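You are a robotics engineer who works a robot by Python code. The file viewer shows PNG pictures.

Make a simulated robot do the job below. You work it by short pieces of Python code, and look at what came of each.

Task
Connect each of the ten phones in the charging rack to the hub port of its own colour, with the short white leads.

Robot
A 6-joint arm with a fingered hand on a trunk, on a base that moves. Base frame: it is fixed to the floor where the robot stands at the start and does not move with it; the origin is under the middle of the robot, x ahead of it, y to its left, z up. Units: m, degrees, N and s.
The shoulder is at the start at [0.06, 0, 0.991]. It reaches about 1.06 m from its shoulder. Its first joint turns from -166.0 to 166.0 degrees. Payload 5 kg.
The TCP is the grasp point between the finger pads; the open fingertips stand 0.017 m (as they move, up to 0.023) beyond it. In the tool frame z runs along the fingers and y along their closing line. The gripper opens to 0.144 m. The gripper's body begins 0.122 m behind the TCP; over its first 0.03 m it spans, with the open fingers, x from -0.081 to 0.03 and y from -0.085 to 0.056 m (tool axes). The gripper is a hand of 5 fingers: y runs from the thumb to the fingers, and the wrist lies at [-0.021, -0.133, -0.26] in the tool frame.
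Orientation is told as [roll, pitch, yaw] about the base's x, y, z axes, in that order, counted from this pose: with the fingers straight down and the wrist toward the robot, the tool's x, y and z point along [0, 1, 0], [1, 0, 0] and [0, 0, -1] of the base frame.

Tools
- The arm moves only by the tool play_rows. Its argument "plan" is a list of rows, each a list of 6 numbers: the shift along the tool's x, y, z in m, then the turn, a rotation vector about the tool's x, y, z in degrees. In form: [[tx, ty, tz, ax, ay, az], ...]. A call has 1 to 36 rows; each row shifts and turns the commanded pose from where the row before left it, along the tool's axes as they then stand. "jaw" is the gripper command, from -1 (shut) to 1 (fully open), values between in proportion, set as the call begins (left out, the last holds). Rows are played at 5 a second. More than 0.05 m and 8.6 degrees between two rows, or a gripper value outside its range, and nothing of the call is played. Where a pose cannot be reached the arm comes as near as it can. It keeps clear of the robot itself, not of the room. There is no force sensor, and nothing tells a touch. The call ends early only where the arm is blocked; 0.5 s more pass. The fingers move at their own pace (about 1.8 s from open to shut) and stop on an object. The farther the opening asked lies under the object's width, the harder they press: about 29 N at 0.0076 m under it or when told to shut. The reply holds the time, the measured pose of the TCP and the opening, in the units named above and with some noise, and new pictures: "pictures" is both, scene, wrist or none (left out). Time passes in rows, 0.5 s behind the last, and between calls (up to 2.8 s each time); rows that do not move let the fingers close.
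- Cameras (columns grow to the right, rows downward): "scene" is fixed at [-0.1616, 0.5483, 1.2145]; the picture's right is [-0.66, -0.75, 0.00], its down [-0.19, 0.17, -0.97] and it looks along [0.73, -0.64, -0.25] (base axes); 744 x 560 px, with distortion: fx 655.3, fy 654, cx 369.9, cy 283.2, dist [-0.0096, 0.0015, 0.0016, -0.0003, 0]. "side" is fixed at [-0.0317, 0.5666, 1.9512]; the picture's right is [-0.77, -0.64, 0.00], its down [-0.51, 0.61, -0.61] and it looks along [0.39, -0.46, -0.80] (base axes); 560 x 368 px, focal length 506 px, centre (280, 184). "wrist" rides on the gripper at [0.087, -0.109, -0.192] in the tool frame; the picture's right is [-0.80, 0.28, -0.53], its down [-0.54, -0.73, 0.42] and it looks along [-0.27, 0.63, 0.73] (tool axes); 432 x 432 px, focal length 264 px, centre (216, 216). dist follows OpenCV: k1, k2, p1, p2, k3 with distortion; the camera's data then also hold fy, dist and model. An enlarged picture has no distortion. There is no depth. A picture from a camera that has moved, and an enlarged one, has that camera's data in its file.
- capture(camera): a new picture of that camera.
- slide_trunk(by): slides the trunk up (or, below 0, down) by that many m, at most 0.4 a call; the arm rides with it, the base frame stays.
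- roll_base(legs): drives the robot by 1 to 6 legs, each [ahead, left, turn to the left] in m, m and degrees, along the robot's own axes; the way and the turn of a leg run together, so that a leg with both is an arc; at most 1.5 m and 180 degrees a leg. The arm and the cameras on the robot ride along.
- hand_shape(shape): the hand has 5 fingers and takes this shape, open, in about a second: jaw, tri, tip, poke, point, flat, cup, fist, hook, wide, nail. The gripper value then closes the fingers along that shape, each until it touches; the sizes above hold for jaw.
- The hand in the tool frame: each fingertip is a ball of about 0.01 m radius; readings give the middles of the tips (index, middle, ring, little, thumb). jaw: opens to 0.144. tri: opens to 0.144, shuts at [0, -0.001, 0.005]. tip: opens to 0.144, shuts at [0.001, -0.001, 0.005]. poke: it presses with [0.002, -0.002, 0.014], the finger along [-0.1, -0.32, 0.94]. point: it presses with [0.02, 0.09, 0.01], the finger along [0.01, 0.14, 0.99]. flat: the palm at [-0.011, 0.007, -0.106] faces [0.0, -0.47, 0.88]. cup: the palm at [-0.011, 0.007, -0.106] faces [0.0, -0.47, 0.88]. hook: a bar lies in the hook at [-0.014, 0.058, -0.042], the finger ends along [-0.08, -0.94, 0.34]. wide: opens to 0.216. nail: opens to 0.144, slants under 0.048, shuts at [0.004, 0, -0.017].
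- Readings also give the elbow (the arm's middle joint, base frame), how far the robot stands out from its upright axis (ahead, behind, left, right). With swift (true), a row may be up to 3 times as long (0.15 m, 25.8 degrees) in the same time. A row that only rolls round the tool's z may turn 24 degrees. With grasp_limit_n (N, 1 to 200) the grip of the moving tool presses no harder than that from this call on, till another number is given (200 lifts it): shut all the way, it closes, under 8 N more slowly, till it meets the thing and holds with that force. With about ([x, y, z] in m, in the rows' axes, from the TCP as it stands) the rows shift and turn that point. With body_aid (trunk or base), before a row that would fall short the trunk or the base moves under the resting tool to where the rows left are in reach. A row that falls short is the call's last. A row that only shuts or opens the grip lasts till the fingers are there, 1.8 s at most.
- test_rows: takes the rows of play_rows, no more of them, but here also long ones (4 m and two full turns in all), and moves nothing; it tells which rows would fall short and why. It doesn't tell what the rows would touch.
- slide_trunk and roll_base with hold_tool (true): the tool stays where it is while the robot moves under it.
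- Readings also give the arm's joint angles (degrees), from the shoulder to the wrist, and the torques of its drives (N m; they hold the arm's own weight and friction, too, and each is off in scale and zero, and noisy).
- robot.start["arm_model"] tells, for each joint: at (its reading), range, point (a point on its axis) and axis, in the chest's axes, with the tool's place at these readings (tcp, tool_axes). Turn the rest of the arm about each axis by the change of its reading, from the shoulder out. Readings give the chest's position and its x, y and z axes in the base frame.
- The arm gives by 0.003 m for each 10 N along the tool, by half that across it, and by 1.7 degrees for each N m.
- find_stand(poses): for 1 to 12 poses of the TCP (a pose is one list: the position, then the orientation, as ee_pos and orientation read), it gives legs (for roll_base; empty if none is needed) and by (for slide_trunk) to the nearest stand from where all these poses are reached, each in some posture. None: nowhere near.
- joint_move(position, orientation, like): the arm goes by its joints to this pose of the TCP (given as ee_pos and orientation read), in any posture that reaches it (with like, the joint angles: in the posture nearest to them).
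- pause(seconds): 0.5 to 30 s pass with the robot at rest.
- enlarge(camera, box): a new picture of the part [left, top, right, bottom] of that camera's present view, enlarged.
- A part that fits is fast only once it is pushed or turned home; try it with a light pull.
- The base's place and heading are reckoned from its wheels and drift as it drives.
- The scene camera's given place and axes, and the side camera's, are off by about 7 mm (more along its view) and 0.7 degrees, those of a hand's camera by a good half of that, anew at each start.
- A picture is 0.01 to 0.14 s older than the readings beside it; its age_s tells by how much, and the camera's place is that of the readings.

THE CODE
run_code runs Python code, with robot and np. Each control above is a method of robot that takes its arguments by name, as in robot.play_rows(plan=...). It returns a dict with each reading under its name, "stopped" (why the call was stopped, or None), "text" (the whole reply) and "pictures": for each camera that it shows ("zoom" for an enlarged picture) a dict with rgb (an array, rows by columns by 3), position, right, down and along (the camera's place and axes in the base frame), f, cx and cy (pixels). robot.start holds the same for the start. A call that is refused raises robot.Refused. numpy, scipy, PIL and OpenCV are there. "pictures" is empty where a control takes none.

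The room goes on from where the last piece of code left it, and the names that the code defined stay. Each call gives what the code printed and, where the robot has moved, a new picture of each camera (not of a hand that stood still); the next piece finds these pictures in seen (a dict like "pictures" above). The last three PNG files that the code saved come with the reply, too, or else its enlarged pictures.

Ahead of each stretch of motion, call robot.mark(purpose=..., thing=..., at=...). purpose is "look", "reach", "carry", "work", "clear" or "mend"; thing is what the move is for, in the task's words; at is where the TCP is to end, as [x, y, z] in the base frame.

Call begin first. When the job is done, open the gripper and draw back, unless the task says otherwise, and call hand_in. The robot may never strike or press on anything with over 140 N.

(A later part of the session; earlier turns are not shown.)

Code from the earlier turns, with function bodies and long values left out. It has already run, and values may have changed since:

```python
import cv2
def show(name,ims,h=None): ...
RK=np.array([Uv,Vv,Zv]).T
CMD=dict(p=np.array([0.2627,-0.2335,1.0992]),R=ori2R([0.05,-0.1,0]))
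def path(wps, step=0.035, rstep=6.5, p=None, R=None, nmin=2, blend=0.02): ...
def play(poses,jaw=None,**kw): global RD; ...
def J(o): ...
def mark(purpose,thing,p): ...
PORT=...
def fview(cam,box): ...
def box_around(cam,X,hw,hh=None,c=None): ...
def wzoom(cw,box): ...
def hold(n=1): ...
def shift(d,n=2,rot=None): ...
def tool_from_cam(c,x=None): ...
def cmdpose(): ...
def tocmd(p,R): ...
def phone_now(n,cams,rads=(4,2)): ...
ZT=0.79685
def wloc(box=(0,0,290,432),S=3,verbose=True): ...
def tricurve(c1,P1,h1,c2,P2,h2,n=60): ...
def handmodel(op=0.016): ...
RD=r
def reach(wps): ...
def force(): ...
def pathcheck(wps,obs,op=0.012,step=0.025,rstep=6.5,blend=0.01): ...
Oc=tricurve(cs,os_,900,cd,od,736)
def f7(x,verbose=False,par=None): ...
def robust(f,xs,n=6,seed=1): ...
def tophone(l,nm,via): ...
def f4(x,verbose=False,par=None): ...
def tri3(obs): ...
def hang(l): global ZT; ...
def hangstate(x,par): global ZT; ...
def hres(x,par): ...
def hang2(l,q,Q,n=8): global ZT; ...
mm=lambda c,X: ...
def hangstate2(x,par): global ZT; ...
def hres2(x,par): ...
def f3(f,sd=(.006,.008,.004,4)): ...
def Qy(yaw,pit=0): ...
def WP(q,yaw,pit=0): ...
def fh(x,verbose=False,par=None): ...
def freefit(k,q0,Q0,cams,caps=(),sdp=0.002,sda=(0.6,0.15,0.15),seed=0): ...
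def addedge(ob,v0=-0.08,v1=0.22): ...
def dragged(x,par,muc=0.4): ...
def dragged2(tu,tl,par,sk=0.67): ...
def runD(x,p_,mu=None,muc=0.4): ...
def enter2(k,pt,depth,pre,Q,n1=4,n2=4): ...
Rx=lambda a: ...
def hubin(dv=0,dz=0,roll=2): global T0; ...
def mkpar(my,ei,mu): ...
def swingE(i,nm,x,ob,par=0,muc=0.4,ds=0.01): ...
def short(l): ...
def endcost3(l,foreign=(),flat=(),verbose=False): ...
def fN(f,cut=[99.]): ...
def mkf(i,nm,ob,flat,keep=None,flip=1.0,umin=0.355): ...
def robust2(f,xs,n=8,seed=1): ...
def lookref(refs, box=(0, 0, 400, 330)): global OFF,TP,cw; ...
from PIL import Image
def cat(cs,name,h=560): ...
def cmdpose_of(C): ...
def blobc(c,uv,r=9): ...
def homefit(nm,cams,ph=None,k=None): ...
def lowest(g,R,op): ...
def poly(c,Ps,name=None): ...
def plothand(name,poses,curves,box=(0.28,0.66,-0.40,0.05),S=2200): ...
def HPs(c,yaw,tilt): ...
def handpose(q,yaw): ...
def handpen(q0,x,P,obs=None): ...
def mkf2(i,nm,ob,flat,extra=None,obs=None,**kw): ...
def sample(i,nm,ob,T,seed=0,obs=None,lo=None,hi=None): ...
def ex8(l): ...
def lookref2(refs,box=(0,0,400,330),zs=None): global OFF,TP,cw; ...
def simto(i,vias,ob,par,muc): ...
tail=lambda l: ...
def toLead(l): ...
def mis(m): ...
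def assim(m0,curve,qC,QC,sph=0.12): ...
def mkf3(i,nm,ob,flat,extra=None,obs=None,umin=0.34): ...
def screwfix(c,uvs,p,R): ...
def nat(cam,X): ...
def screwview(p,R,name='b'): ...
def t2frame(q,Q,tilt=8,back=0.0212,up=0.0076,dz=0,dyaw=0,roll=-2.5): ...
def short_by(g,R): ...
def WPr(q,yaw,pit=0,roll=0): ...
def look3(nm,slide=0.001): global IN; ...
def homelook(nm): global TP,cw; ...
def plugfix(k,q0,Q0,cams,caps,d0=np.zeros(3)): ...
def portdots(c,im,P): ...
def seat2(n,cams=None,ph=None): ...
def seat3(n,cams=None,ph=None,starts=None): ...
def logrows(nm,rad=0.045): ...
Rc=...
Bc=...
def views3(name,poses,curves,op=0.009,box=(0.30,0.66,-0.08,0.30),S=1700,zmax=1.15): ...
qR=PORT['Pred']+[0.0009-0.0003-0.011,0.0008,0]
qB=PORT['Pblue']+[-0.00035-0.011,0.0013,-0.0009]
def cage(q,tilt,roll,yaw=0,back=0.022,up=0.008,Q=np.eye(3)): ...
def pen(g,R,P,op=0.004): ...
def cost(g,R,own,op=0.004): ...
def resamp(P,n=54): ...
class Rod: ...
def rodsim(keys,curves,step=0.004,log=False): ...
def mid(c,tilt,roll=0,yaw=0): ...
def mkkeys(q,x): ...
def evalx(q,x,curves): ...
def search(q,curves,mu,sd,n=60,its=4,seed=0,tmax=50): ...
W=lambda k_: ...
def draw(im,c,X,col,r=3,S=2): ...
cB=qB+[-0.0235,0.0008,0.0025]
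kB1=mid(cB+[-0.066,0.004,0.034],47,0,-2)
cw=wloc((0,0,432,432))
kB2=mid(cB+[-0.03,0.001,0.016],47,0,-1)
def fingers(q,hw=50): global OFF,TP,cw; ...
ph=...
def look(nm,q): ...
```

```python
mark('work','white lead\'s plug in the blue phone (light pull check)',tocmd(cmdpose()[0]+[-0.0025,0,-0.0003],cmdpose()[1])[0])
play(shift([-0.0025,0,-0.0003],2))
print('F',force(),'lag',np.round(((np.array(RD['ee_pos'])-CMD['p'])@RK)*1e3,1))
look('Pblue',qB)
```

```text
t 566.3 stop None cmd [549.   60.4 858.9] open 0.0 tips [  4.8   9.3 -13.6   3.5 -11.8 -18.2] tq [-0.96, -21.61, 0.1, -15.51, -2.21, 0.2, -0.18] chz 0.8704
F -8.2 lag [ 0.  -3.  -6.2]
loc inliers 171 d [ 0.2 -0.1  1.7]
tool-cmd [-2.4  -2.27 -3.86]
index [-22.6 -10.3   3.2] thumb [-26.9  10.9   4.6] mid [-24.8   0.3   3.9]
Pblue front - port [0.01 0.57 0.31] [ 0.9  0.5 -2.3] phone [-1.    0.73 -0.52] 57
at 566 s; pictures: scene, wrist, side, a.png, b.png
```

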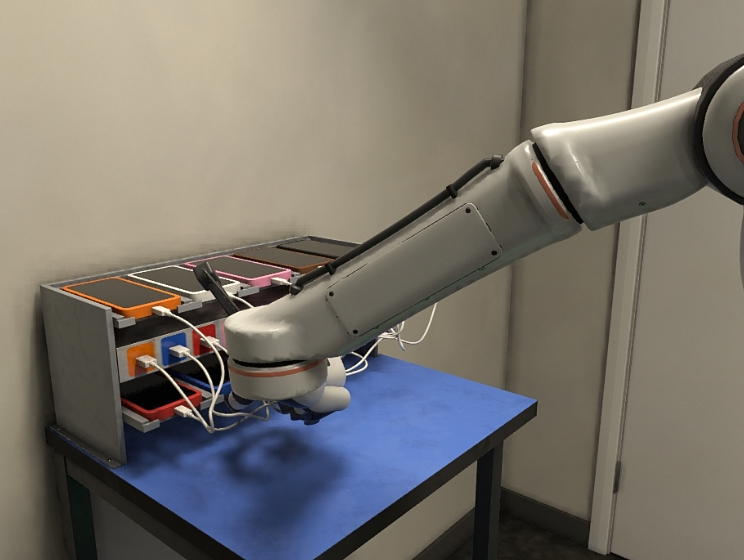

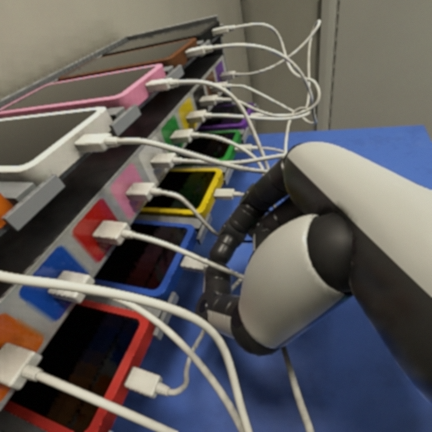

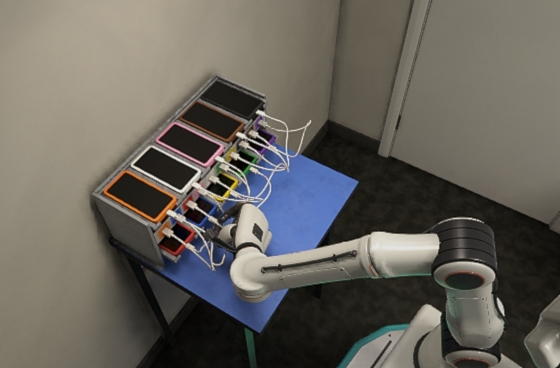

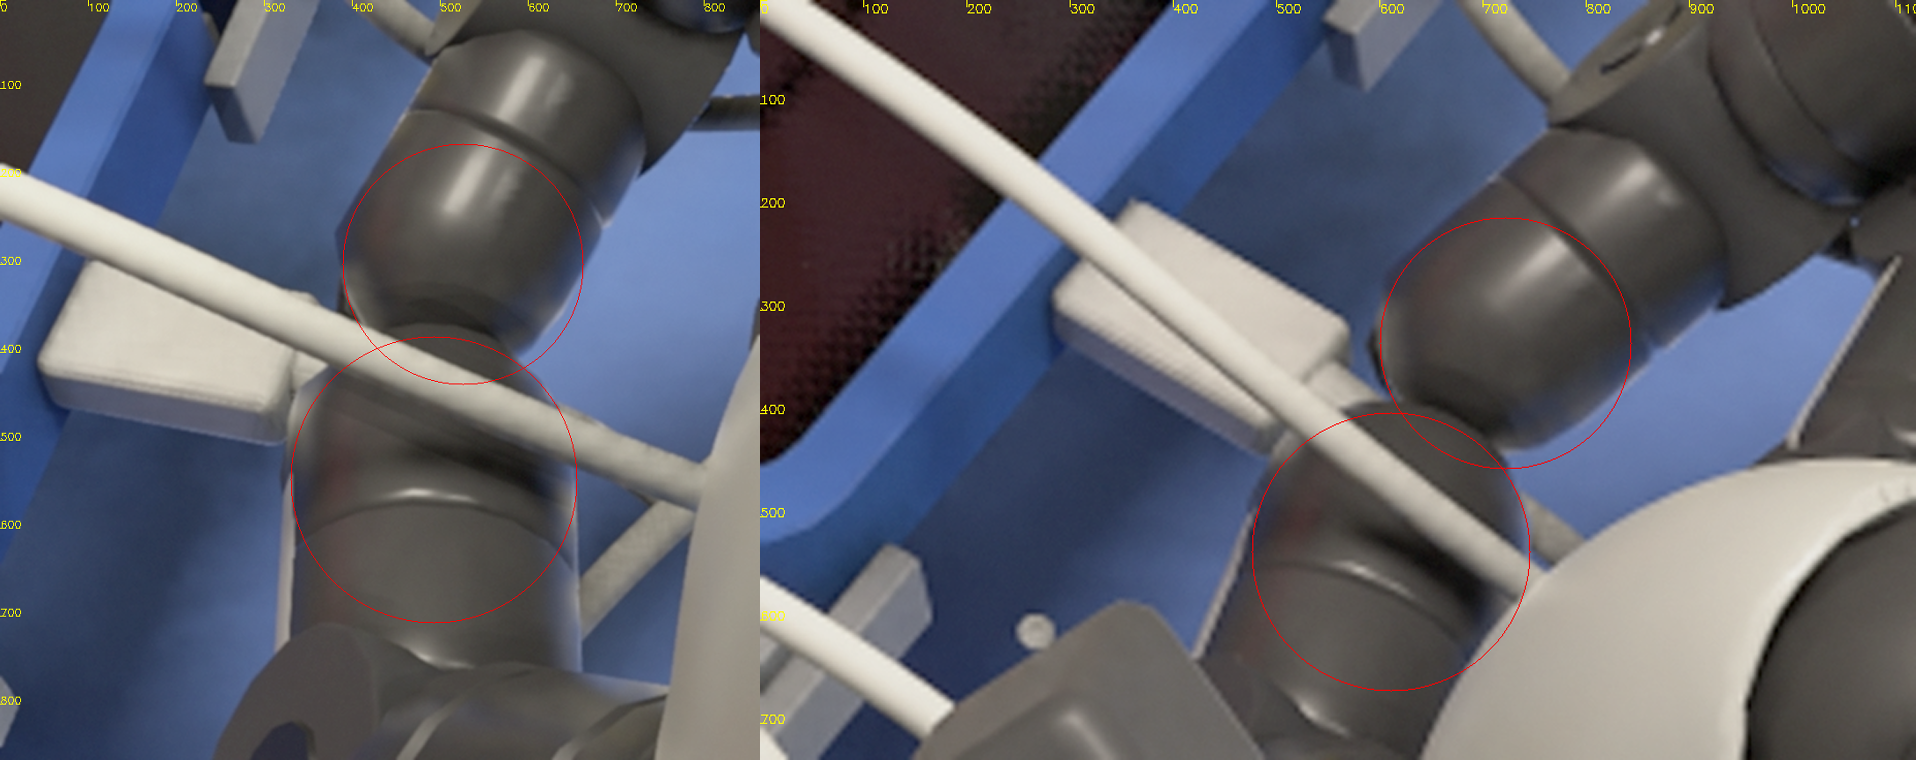

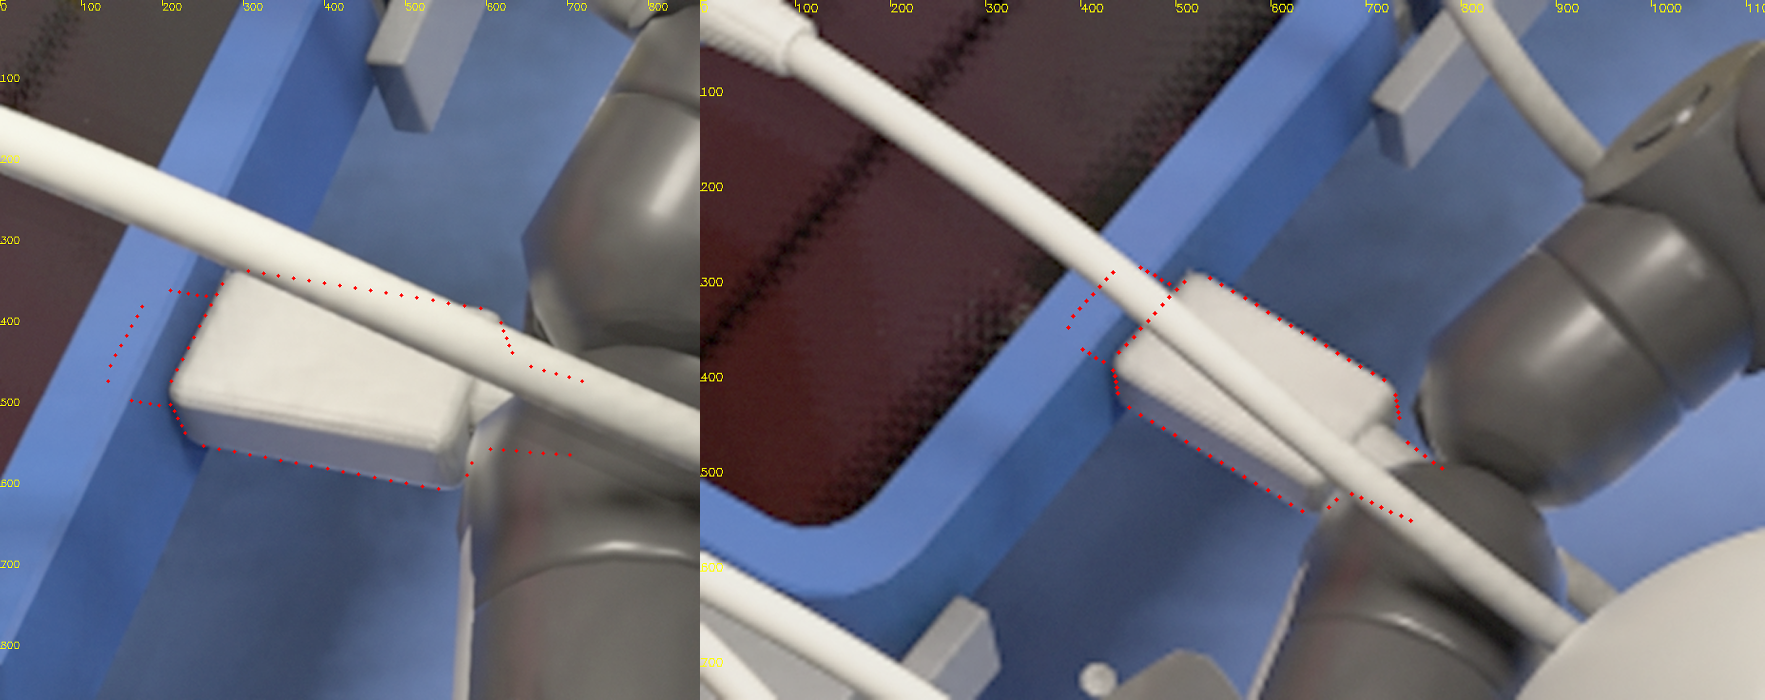

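```python
OFF=np.array([-0.004,-0.002,-0.0042])
kOut=mid(cB+[-0.105,0.018,0.052],46,0,-1)
wps=[W(kB2),W(kB1),W(kOut)]
print(reach(wps))
mark('clear','white lead\'s plug in the blue phone',tocmd(*wps[-1])[0])
play(hold(3)+path([tocmd(*w) for w in wps],step=0.02,blend=0.012),jaw=J(0.044))
cw=wloc((0,0,432,432)); TP=tool_from_cam(cw); print('tool-cmd',np.round((TP[0]-cmdpose()[0])*1e3,2))
show('a',[cw],900)
show('b',seat3('Pblue'),700)
cS=fview('scene',[130,290,330,440]); cD=fview('side',[140,170,270,280])
Image.fromarray(np.hstack([cv2.resize(poly(cS,[Rc,Bc,Oc]),(971,736)),poly(cD,[Rc,Bc,Oc])[:,:1000]])).save('c.png')
```

```text
ok
t 569.5 stop None cmd [447.6  79.1 909.1] open 0.0429 tips [  1.9  31.9 -16.1   2.3 -32.3 -17.8] tq [1.5, -14.75, 0.08, -17.68, -2.8, -0.16, -0.15] chz 0.8709
loc inliers 208 d [ 0.8 -0.2  0.1]
tool-cmd [-3.67 -2.41 -4.78]
Pblue front - port [ 0.37  0.25 -0.18] [ 2.3 -2.3 -0.7] phone [-1.    0.74 -0.41] 89
at 570 s; pictures: scene, wrist, side, a.png, b.png, c.png
```

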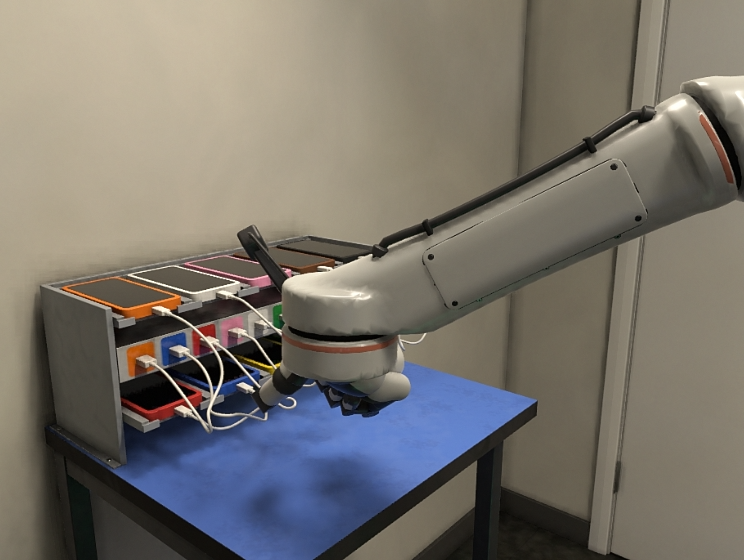

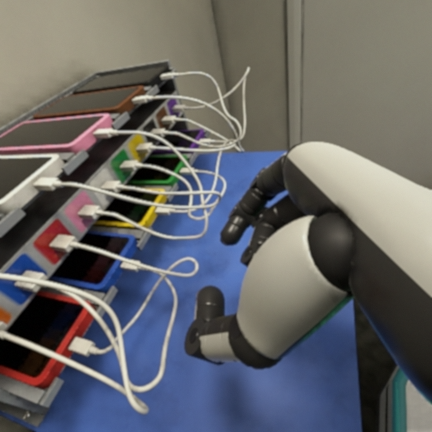

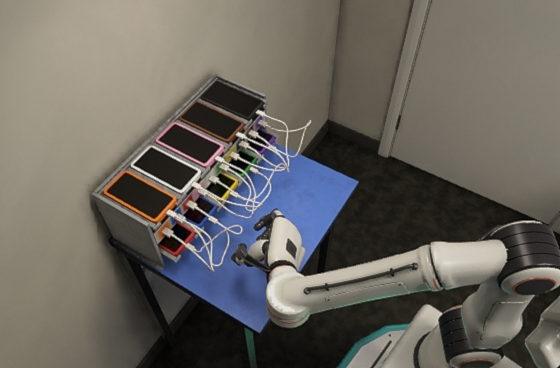

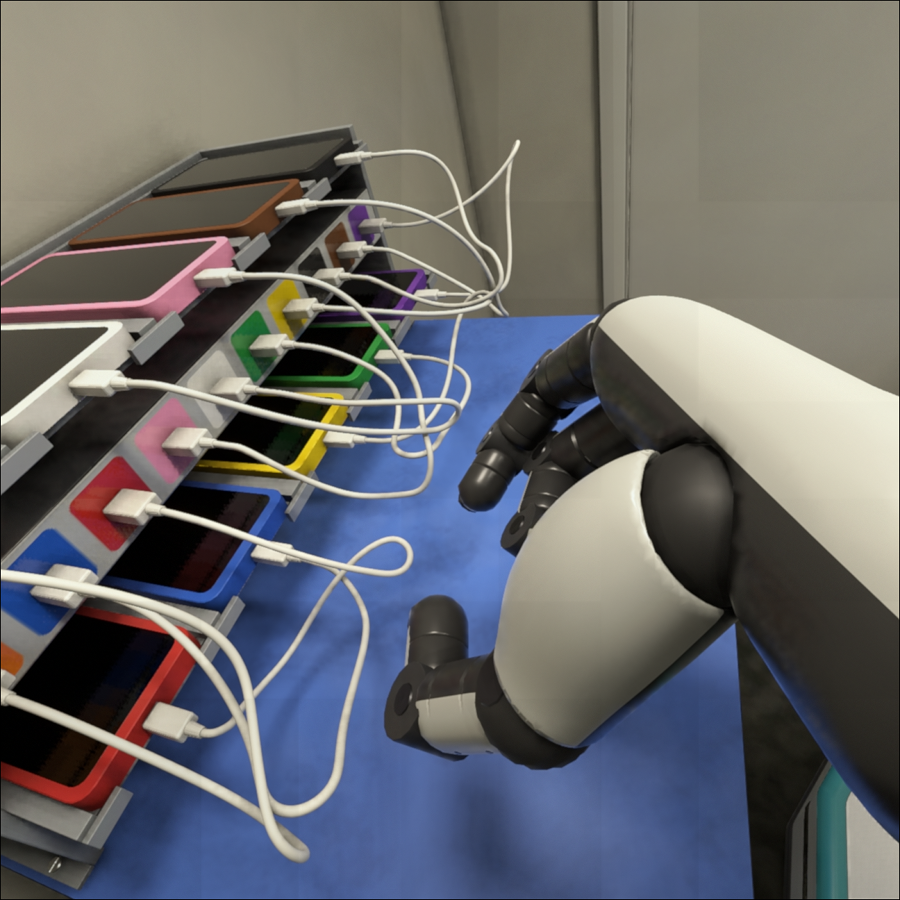

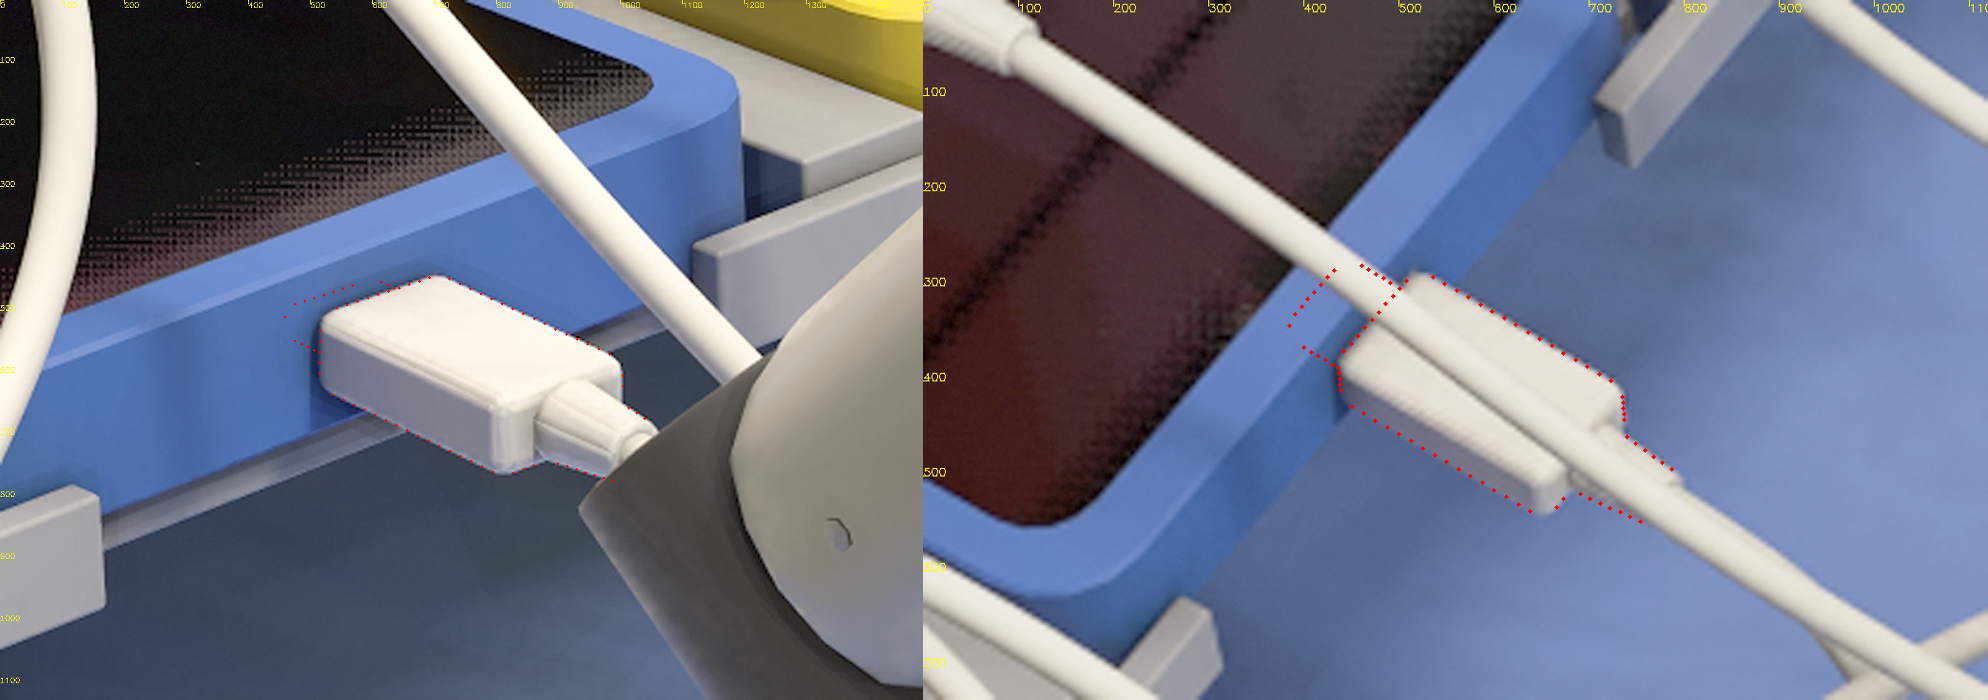

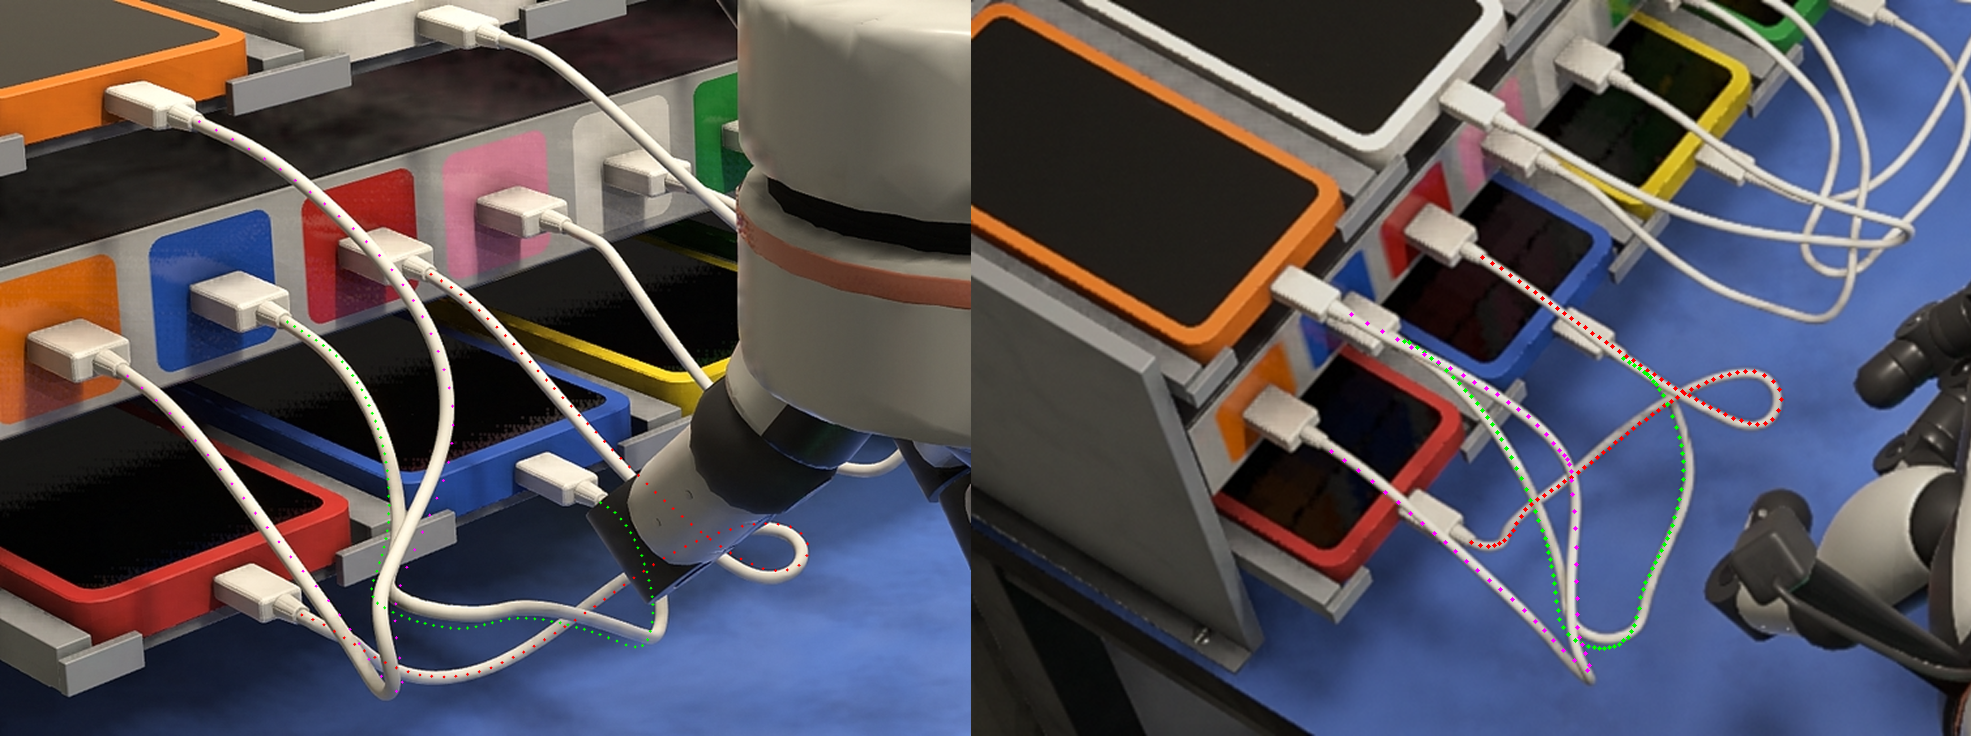

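```python
sc=736/564/ (736/564)
Bc2=tricurve(cS,[(605,503),(632,522),(652,555),(663,595),(661,625),(650,637),(620,628),(580,614),(535,606),(500,609),(470,614),(435,611),(405,602),(392,585),(398,550),(397,500),(390,450),(375,400),(350,360),(315,332),(290,320)],736,cD,[(645,353),(680,372),(703,400),(717,445),(716,495),(697,545),(675,595),(664,628),(648,638),(622,637),(605,625),(596,595),(585,550),(568,500),(545,455),(520,415),(488,380),(452,350),(435,340)],736,n=90)
Oc2=tricurve(cS,[(198,120),(250,145),(310,190),(370,248),(415,310),(440,370),(445,420),(432,475),(408,525),(388,570),(381,620),(386,665),(388,692),(372,680),(340,635),(300,575),(255,510),(210,450),(165,402),(122,370)],736,cD,[(380,314),(430,342),(490,375),(545,412),(582,447),(598,480),(601,530),(599,580),(602,625),(612,655),(621,679),(600,660),(560,620),(510,573),(460,530),(410,487),(358,447)],736,n=90)
for n,P in (('Bc2',Bc2),('Oc2',Oc2)): print(n,np.round(np.array(P)[::5]*1e3).astype(int).tolist(),np.linalg.norm(np.diff(P,axis=0),axis=1).sum())
CR=[Rc[4:],Bc2,Oc2]
cR=qR+[-0.0235,0.0003,0.003]
for tilt in (45,50):
  for v1 in (0.008,0.013):
    for z1 in (0.012,0.02,0.028):
        keys=[(*mid(cR+[-0.105,v1+0.002,z1+0.035],tilt),0.043),(*mid(cR+[-0.05,v1,z1],tilt),0.043),(*mid(cR+[-0.02,v1/2,z1/4],tilt),0.043),(*mid(cR,tilt),0.043),(*mid(cR,tilt),0.0),(*mid(cR+[0.004,0,0],tilt),0.0)]
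        keys=keys+keys[-2::-1]
        mx,mF,sn,hits=rodsim(keys,CR); print(tilt,v1,z1,np.round(mx*1e3),np.round(mF,1),[''.join(h) for h in hits],'end',[round(np.abs(a-resamp(b)).max()*1e3) for a,b in zip(sn[-1],CR)])
```

```text
Bc2 [[543, 59, 863], [532, 57, 859], [524, 58, 851], [510, 68, 847], [495, 87, 850], [482, 110, 868], [475, 128, 879], [468, 146, 889], [460, 163, 896], [463, 172, 899], [473, 175, 900], [486, 167, 902], [497, 157, 906], [510, 148, 910], [530, 135, 910], [544, 129, 915], [556, 126, 920], [574, 123, 922]] 0.3166344579516743
Oc2 [[577, 151, 985], [557, 149, 982], [542, 146, 975], [529, 143, 966], [518, 140, 957], [508, 139, 945], [502, 139, 932], [499, 143, 918], [491, 156, 911], [479, 173, 906], [462, 189, 902], [471, 181, 880], [494, 176, 881], [506, 175, 890], [519, 175, 899], [532, 175, 908], [546, 175, 917], [566, 174, 923]] 0.3257970495260104
45 0.008 0.012 [ 0. 48.  4.] [0.  1.4 0.1] ['', 'itm', 't'] end [0, 0, 0]
45 0.008 0.02 [ 0. 26.  5.] [0.  3.  0.1] ['', 'rm', 't'] end [0, 0, 0]
45 0.008 0.028 [ 0. 25.  2.] [0. 3. 0.] ['', 'rm', 'tm'] end [0, 0, 0]
45 0.013 0.012 [ 0. 48.  0.] [0.  1.4 0. ] ['', 'itm', ''] end [0, 0, 0]
45 0.013 0.02 [ 0. 28.  0.] [0.  3.1 0. ] ['', 'rm', ''] end [0, 0, 0]
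45 0.013 0.028 [ 0. 25.  2.] [0.  3.2 0.1] ['', 'rm', 'm'] end [0, 0, 0]
50 0.008 0.012 [ 0. 38.  4.] [0.  5.2 0.1] ['', 'ipm', 't'] end [0, 0, 0]
50 0.008 0.02 [ 0. 30.  5.] [0.  4.6 0.1] ['', 'rm', 't'] end [0, 0, 0]
50 0.008 0.028 [ 0. 24.  2.] [0.  4.3 0. ] ['', 'rm', 't'] end [0, 0, 0]
50 0.013 0.012 [ 0. 38.  0.] [0.  5.2 0. ] ['', 'ipm', 't'] end [0, 0, 0]
50 0.013 0.02 [ 0. 31.  0.] [0.  4.4 0. ] ['', 'rm', 't'] end [0, 0, 0]
50 0.013 0.028 [ 0. 25.  0.] [0.  3.8 0. ] ['', 'rm', 't'] end [0, 0, 0]
at 570 s; pictures: none, as the robot has not moved
```

```python
sw=cw['rgb'].shape[0]/900; sS=cS['rgb'].shape[0]/736; sD=cD['rgb'].shape[0]/736
X=tri3([(cw,np.array([303,857])*sw),(cS,np.array([388,692])*sS),(cD,np.array([621,679])*sD)])
Image.fromarray(cv2.resize(poly(cw,[Rc,Bc2,Oc2,Oc]),(1200,1200))).save('a.png')
keys=[(*mid(cR+[-0.105,0.016,0.056],45),0.043),(*mid(cR+[-0.055,0.015,0.027],45),0.043),(*mid(cR+[-0.02,0.007,0.007],45),0.043),(*mid(cR,45),0.043)]
views3('b',[keys[1][:2],keys[3][:2]],CR,op=0.043)
```

```text
[467.2 183.4 882.8] [np.float64(0.9), np.float64(0.7), np.float64(1.4)]
at 570 s; pictures: a.png, b.png
```

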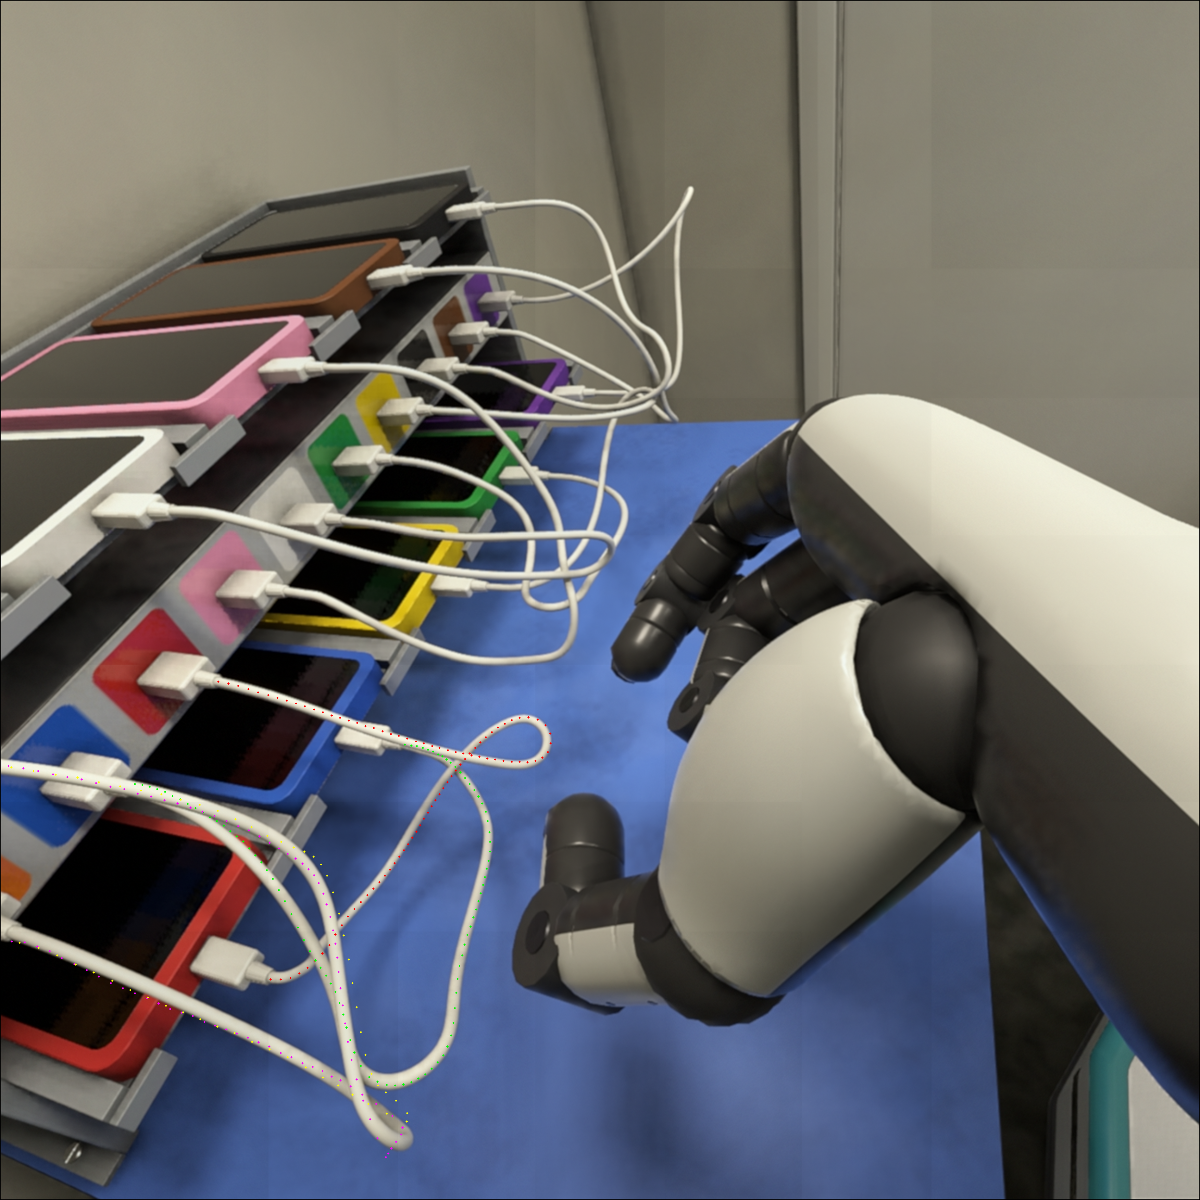

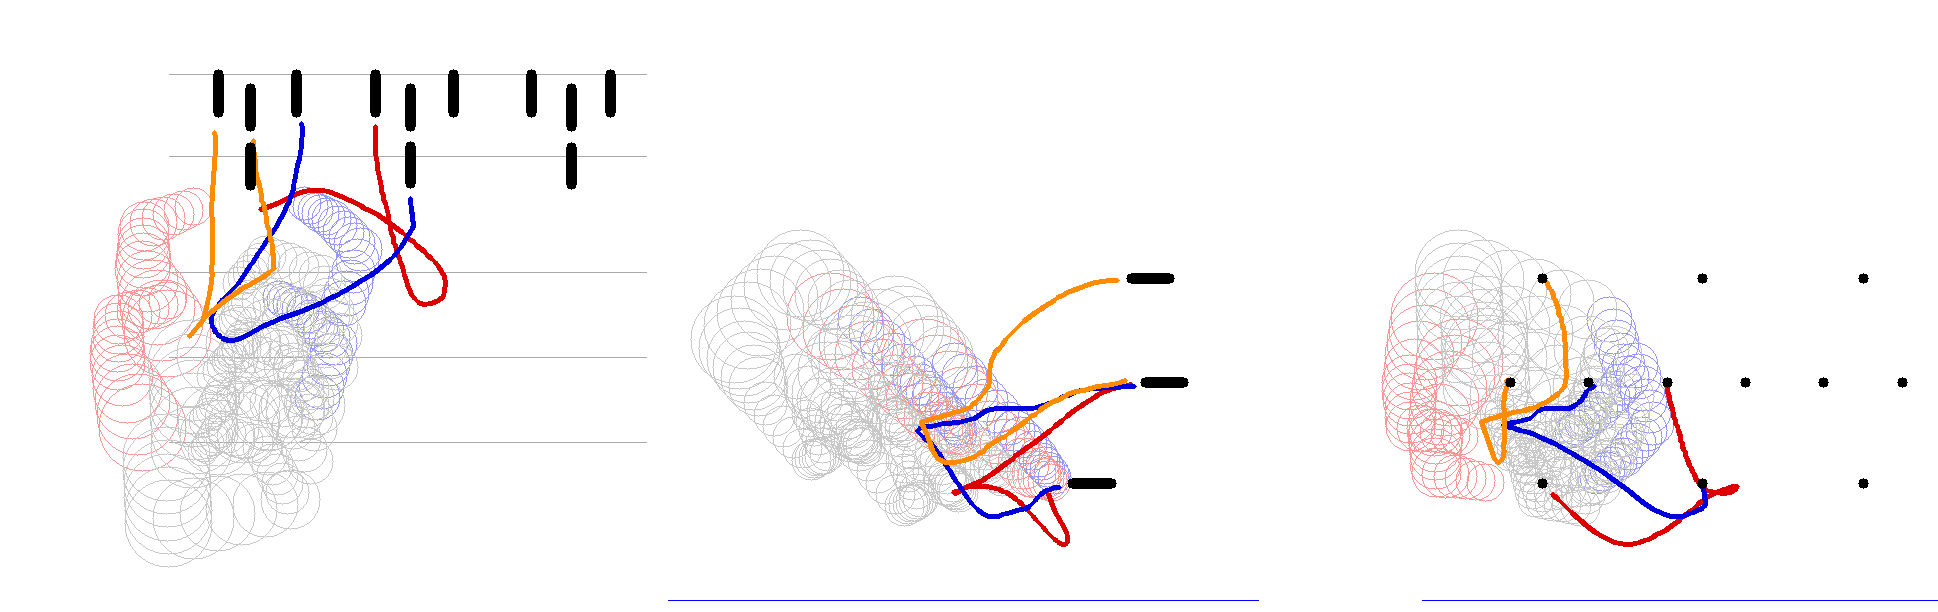

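```python
Oc3=Oc.copy(); w_=np.exp(-(np.linalg.norm(Oc-[0.471,0.178,0.881],axis=1)/0.04)**2); Oc3=Oc+w_[:,None]*[-0.003,0.005,0.001]
def perturb(P,rs,s=0.004):
    t=np.linspace(0,1,len(P)); return P+sum(np.sin(np.pi*t)[:,None]**2*np.cos(np.pi*j*t)[:,None]*rs.randn(3)*s/(1+j*0.5) for j in range(3))
opts={'A':(45,[(-0.105,0.016,0.056),(-0.055,0.015,0.027),(-0.02,0.007,0.007)]),
'B':(45,[(-0.10,0.008,0.085),(-0.05,0.006,0.045),(-0.018,0.002,0.016)]),
'C':(40,[(-0.10,0.008,0.085),(-0.05,0.006,0.045),(-0.018,0.002,0.016)]),
'D':(33,[(-0.10,0.008,0.085),(-0.05,0.006,0.045),(-0.018,0.002,0.016)]),
'E':(40,[(-0.10,0.010,0.07),(-0.05,0.010,0.036),(-0.02,0.005,0.012)]),
'F':(55,[(-0.10,0.008,0.085),(-0.05,0.006,0.045),(-0.018,0.002,0.016)])}
for nm,(tilt,ws) in opts.items():
    rs=np.random.RandomState(1); M=[];Fs=[];E=[]
    for tr in range(10):
        cur=[perturb(Bc2,rs),perturb(Oc3,rs)]
        keys=[(*mid(cR+w,tilt),0.044) for w in ws]+[(*mid(cR,tilt),0.044),(*mid(cR,tilt),0.0),(*mid(cR+[0.004,0,0],tilt),0.0)]
        keys=keys+keys[-2::-1]
        mx,mF,sn,hits=rodsim(keys,cur,step=0.005); M.append(mx);Fs.append(mF);E.append([np.abs(a-resamp(b)).max() for a,b in zip(sn[-1],cur)])
    print(nm,'disp',np.round(np.array(M).T*1e3).astype(int).tolist(),'F',np.round(np.max(Fs,0),1),'left hooked',(np.array(E)>0.008).sum(0))
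```

```text
A disp [[23, 25, 30, 29, 25, 26, 27, 22, 24, 26], [9, 6, 0, 2, 9, 3, 8, 16, 0, 1]] F [12.5  0.4] left hooked [0 0]
B disp [[24, 26, 19, 18, 19, 18, 43, 16, 20, 25], [12, 11, 3, 4, 14, 7, 19, 31, 2, 6]] F [3.9 0.7] left hooked [0 0]
C disp [[40, 38, 33, 30, 30, 24, 37, 24, 26, 32], [32, 22, 8, 9, 29, 12, 58, 60, 4, 6]] F [ 1.5 10.3] left hooked [0 0]
D disp [[33, 31, 42, 39, 37, 36, 29, 31, 34, 37], [24, 53, 20, 36, 57, 25, 61, 30, 12, 24]] F [ 0.7 12.3] left hooked [0 0]
E disp [[30, 38, 33, 30, 30, 24, 37, 23, 26, 32], [22, 16, 5, 9, 20, 10, 28, 32, 3, 5]] F [1.5 0.7] left hooked [0 0]
F disp [[7, 8, 11, 12, 9, 11, 8, 8, 9, 9], [3, 1, 2, 0, 2, 0, 3, 8, 2, 6]] F [5.2 0.2] left hooked [0 0]
at 570 s; pictures: none, as the robot has not moved
```

```python
OFF=np.array([-0.0043,-0.002,-0.0043]); tilt=53
cR=qR+[-0.0245,0.0008,0.0024]
kR0=mid(cR+[-0.10,-0.012,0.078],tilt-2); kR1=mid(cR+[-0.058,0.007,0.05],tilt); kR2=mid(cR+[-0.018,0.003,0.016],tilt); kR3=mid(cR,tilt)
cur=(cmdpose()[0]+OFF,cmdpose()[1])
mx,mF,sn,hits=rodsim([(*cur,0.043),(*kR0,0.043),(*kR1,0.043),(*kR2,0.043),(*kR3,0.043),(*kR3,0.0)],[Rc[4:],Bc2,Oc3],log=True)
wps=[W(x) for x in (kR0,kR1,kR2,kR3)]; ok=reach(wps); print(ok)
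pp=pathcheck(wps,dict(red=Rc,blue=Bc2,orange=Oc3),op=0.043,step=0.018,blend=0.012)
hm=handmodel(0.043); print('lowest',min(((kR3[0]+a@kR3[1].T)[:,2]-b).min() for a,b in hm.values())-ZT, 'wrist',kR3[0]+kR3[1]@[-0.021,-0.133,-0.26])
```

```text
[449 141 933] 0.043 0 0.0  | 0 0.0  | 0 0.0 
[491 160 905] 0.043 0 0.0  | 0 0.0  | 0 0.0 
[531 156 871] 0.043 0 0.0  | 9 0.3 mr | 1 0.0 m
[549 153 855] 0.043 0 0.0  | 2 3.5 m | 0 0.0 
[549 153 855] 0.0 0 0.0  | 2 3.5 m | 0 0.0 
ok
[441  83 906] 2 red ind 66 | blue thu 35 | orange thu 51 rack 136.1 cam [ 361  202 1099]
[442  95 911] 2 red ind 70 | blue thu 34 | orange thu 48 rack 137.4 cam [ 359  214 1103]
[443 110 918] 2 red ind 77 | blue thu 33 | orange thu 46 rack 140.2 cam [ 356  229 1108]
[445 127 925] 3 red ind 88 | blue thu 35 | orange thu 45 rack 142.3 cam [ 352  246 1113]
[453 141 925] 3 red ind 89 | blue thu 30 | orange thu 37 rack 134.5 cam [ 356  259 1111]
[470 149 914] 3 red ind 76 | blue thu 16 | orange thu 19 rack 114.8 cam [ 370  267 1099]
[487 155 903] 3 red ind 64 | blue thu 6 | orange thu 6 rack 94.6 cam [ 384  273 1087]
[503 156 890] 3 red ind 49 | blue mid -3 | orange thu 0 rack 74.7 cam [ 400  274 1074]
[517 154 878] 3 red ind 34 | blue mid -9 | orange thu -2 rack 56.4 cam [ 414  272 1061]
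[530 153 867] 3 red ind 24 | blue mid -8 | orange mid 4 rack 41.1 cam [ 427  271 1051]
[539 151 859] 3 red ind 15 | blue mid -6 | orange mid 5 rack 29.5 cam [ 437  269 1042]
[546 150 853] 3 red ind 9 | blue mid -6 | orange thu 5 rack 21.9 cam [ 443  268 1036]
lowest 0.030945360361671725 wrist [0.3291 0.2921 0.9888]
at 570 s; pictures: scene, wrist, side
```

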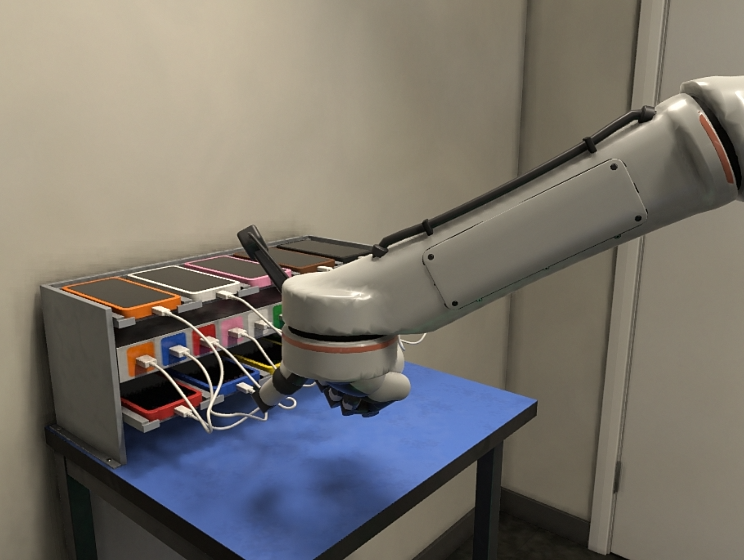

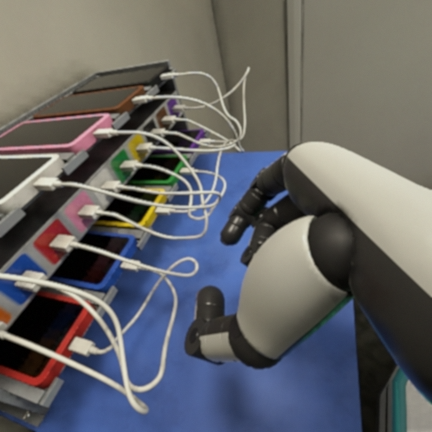

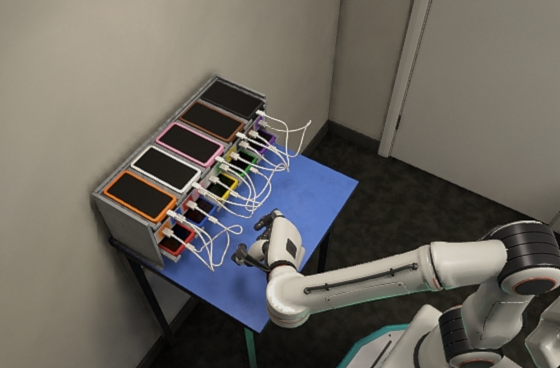

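```python
def inside(x,g,R):
    t=(x-g)@R*1e3
    return int(((t[:,0]<-14)&(t[:,0]>-75)&(t[:,1]>-8)&(t[:,1]<45)&(t[:,2]<-58)&(t[:,2]>-120)).sum())
cR=qR+[-0.0235,0.0008,0.003]
for tilt in (34,38,42):
  for nm,ws in {'E':[(-0.10,0.012,0.07),(-0.05,0.012,0.036),(-0.02,0.007,0.012)],'G':[(-0.10,0.014,0.08),(-0.055,0.014,0.045),(-0.02,0.010,0.014)],'H':[(-0.10,0.014,0.06),(-0.055,0.014,0.03),(-0.02,0.008,0.008)]}.items():
    rs=np.random.RandomState(1); M=[];Fs=[];E=[];I=[]
    for tr in range(10):
        cur=[perturb(Bc2,rs),perturb(Oc3,rs)]
        keys=[(*mid(cR+w,tilt),0.044) for w in ws]+[(*mid(cR,tilt),0.044),(*mid(cR,tilt),0.0),(*mid(cR+[0.004,0,0],tilt),0.0)]
        mx,mF,sn,hits=rodsim(keys,cur,step=0.004); M.append(mx);Fs.append(mF);I.append([inside(x,*keys[-1][:2]) for x in sn[-1]])
    print(tilt,nm,'disp',np.round(np.array(M).T*1e3).astype(int).tolist(),'F',np.round(np.max(Fs,0),1),'in crook',(np.array(I)>0).sum(0))
```

```text
34 E disp [[34, 32, 44, 40, 40, 37, 31, 32, 35, 39], [24, 24, 14, 16, 25, 19, 24, 30, 11, 12]] F [0.6 0.8] in crook [0 7]
34 G disp [[34, 32, 43, 40, 39, 37, 31, 32, 35, 39], [24, 26, 17, 16, 25, 21, 26, 30, 11, 13]] F [0.5 0.5] in crook [0 7]
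34 H disp [[34, 32, 44, 40, 40, 37, 31, 32, 35, 40], [24, 24, 11, 15, 24, 17, 24, 30, 10, 11]] F [0.6 0.7] in crook [0 7]
38 E disp [[38, 37, 35, 32, 31, 28, 35, 31, 28, 41], [18, 19, 10, 11, 20, 13, 20, 25, 6, 8]] F [1.2 0.3] in crook [4 6]
38 G disp [[38, 37, 36, 32, 31, 28, 35, 31, 33, 41], [18, 21, 13, 13, 21, 16, 22, 25, 7, 9]] F [1.1 0.5] in crook [3 6]
38 H disp [[38, 37, 35, 32, 31, 28, 35, 31, 28, 41], [18, 17, 7, 11, 20, 11, 18, 25, 6, 7]] F [1.2 0.4] in crook [4 6]
42 E disp [[29, 32, 31, 29, 27, 24, 40, 23, 25, 31], [14, 14, 6, 7, 16, 9, 16, 21, 2, 4]] F [2.7 0.4] in crook [7 3]
42 G disp [[29, 32, 32, 29, 27, 24, 40, 23, 25, 33], [15, 17, 9, 9, 18, 12, 18, 21, 3, 5]] F [2.8 0.4] in crook [8 3]
42 H disp [[28, 30, 32, 27, 29, 24, 41, 22, 25, 30], [14, 12, 3, 6, 15, 7, 14, 21, 1, 3]] F [2.7 0.3] in crook [9 3]
at 570 s; pictures: none, as the robot has not moved
```

```python
tilt=34; ws=[(-0.10,0.014,0.066),(-0.055,0.014,0.034),(-0.02,0.008,0.010)]
keys=[(*mid(cR+w,tilt),0.044) for w in ws]+[(*mid(cR,tilt),0.044),(*mid(cR,tilt),0.0),(*mid(cR+[0.004,0,0],tilt),0.0)]
full=keys+keys[-2::-1]
mx,mF,sn,hits=rodsim(full,[Rc[4:],Bc2,Oc3],log=True)
g,R=keys[-1][:2]
S=5000; im=np.full((800,1800,3),255,np.uint8)
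f1=lambda T:np.c_[450+T[:,1]*S,700+T[:,2]*S*0.999-50].astype(np.int32); f2=lambda T:np.c_[1450+T[:,0]*S,650+T[:,2]*S].astype(np.int32)
for k_,(P,r) in handmodel(0.0).items():
    for f in (f1,f2):
        for uv,r_ in zip(f(P)[::2],r[::2]): cv2.circle(im,tuple(int(a) for a in uv),int(r_*S),{'thumb':(255,170,170),'index':(170,170,255),'middle':(120,200,120),'ring':(200,200,120)}.get(k_,(215,215,215)),1)
for x,c in zip(sn[4],[(220,0,0),(0,0,220),(255,140,0)]):
    T=(x-g)@R
    for f in (f1,f2): cv2.polylines(im,[f(T)],False,c,4)
Image.fromarray(im).save('a.png')
rs=np.random.RandomState(2); E=[];Fs=[]
for tr in range(12):
    cur=[perturb(Bc2,rs),perturb(Oc3,rs)]; mx,mF,sn_,hits=rodsim(full,cur); E.append([np.abs(a-resamp(b)).max() for a,b in zip(sn_[-1],cur)]); Fs.append(mF)
print(np.round(np.array(E).T*1e3),np.round(np.array(Fs).T,1))
```

```text
[490 167 887] 0.044 0 0.0  | 0 0.0  | 0 0.0 
[525 161 863] 0.044 0 0.0  | 22 0.2 r | 13 0.2 m
[545 153 853] 0.044 0 0.0  | 37 0.3 r | 19 0.0 
[545 153 853] 0.0 0 0.0  | 37 0.4 r | 2 0.1 mr
[549 153 853] 0.0 0 0.0  | 35 0.5 mr | 5 0.1 r
[545 153 853] 0.0 0 0.0  | 37 0.4 r | 3 0.1 m
[545 153 853] 0.044 0 0.0  | 37 0.4 r | 2 0.1 mr
[525 161 863] 0.044 0 0.0  | 22 0.2 r | 20 0.5 m
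[490 167 887] 0.044 0 0.0  | 0 0.0  | 0 0.0 
[445 167 919] 0.044 0 0.0  | 0 0.0  | 0 0.0 
[[0. 0. 0. 0. 0. 0. 0. 0. 0. 0. 0. 0.]
 [0. 0. 0. 0. 0. 0. 0. 0. 0. 0. 0. 0.]] [[0.5 0.6 0.6 0.3 0.7 0.4 0.6 0.7 1.2 0.6 0.5 0.4]
 [0.4 0.5 0.5 0.9 0.6 9.5 0.6 0.5 0.6 0.6 0.6 0.6]]
at 570 s; pictures: a.png
```

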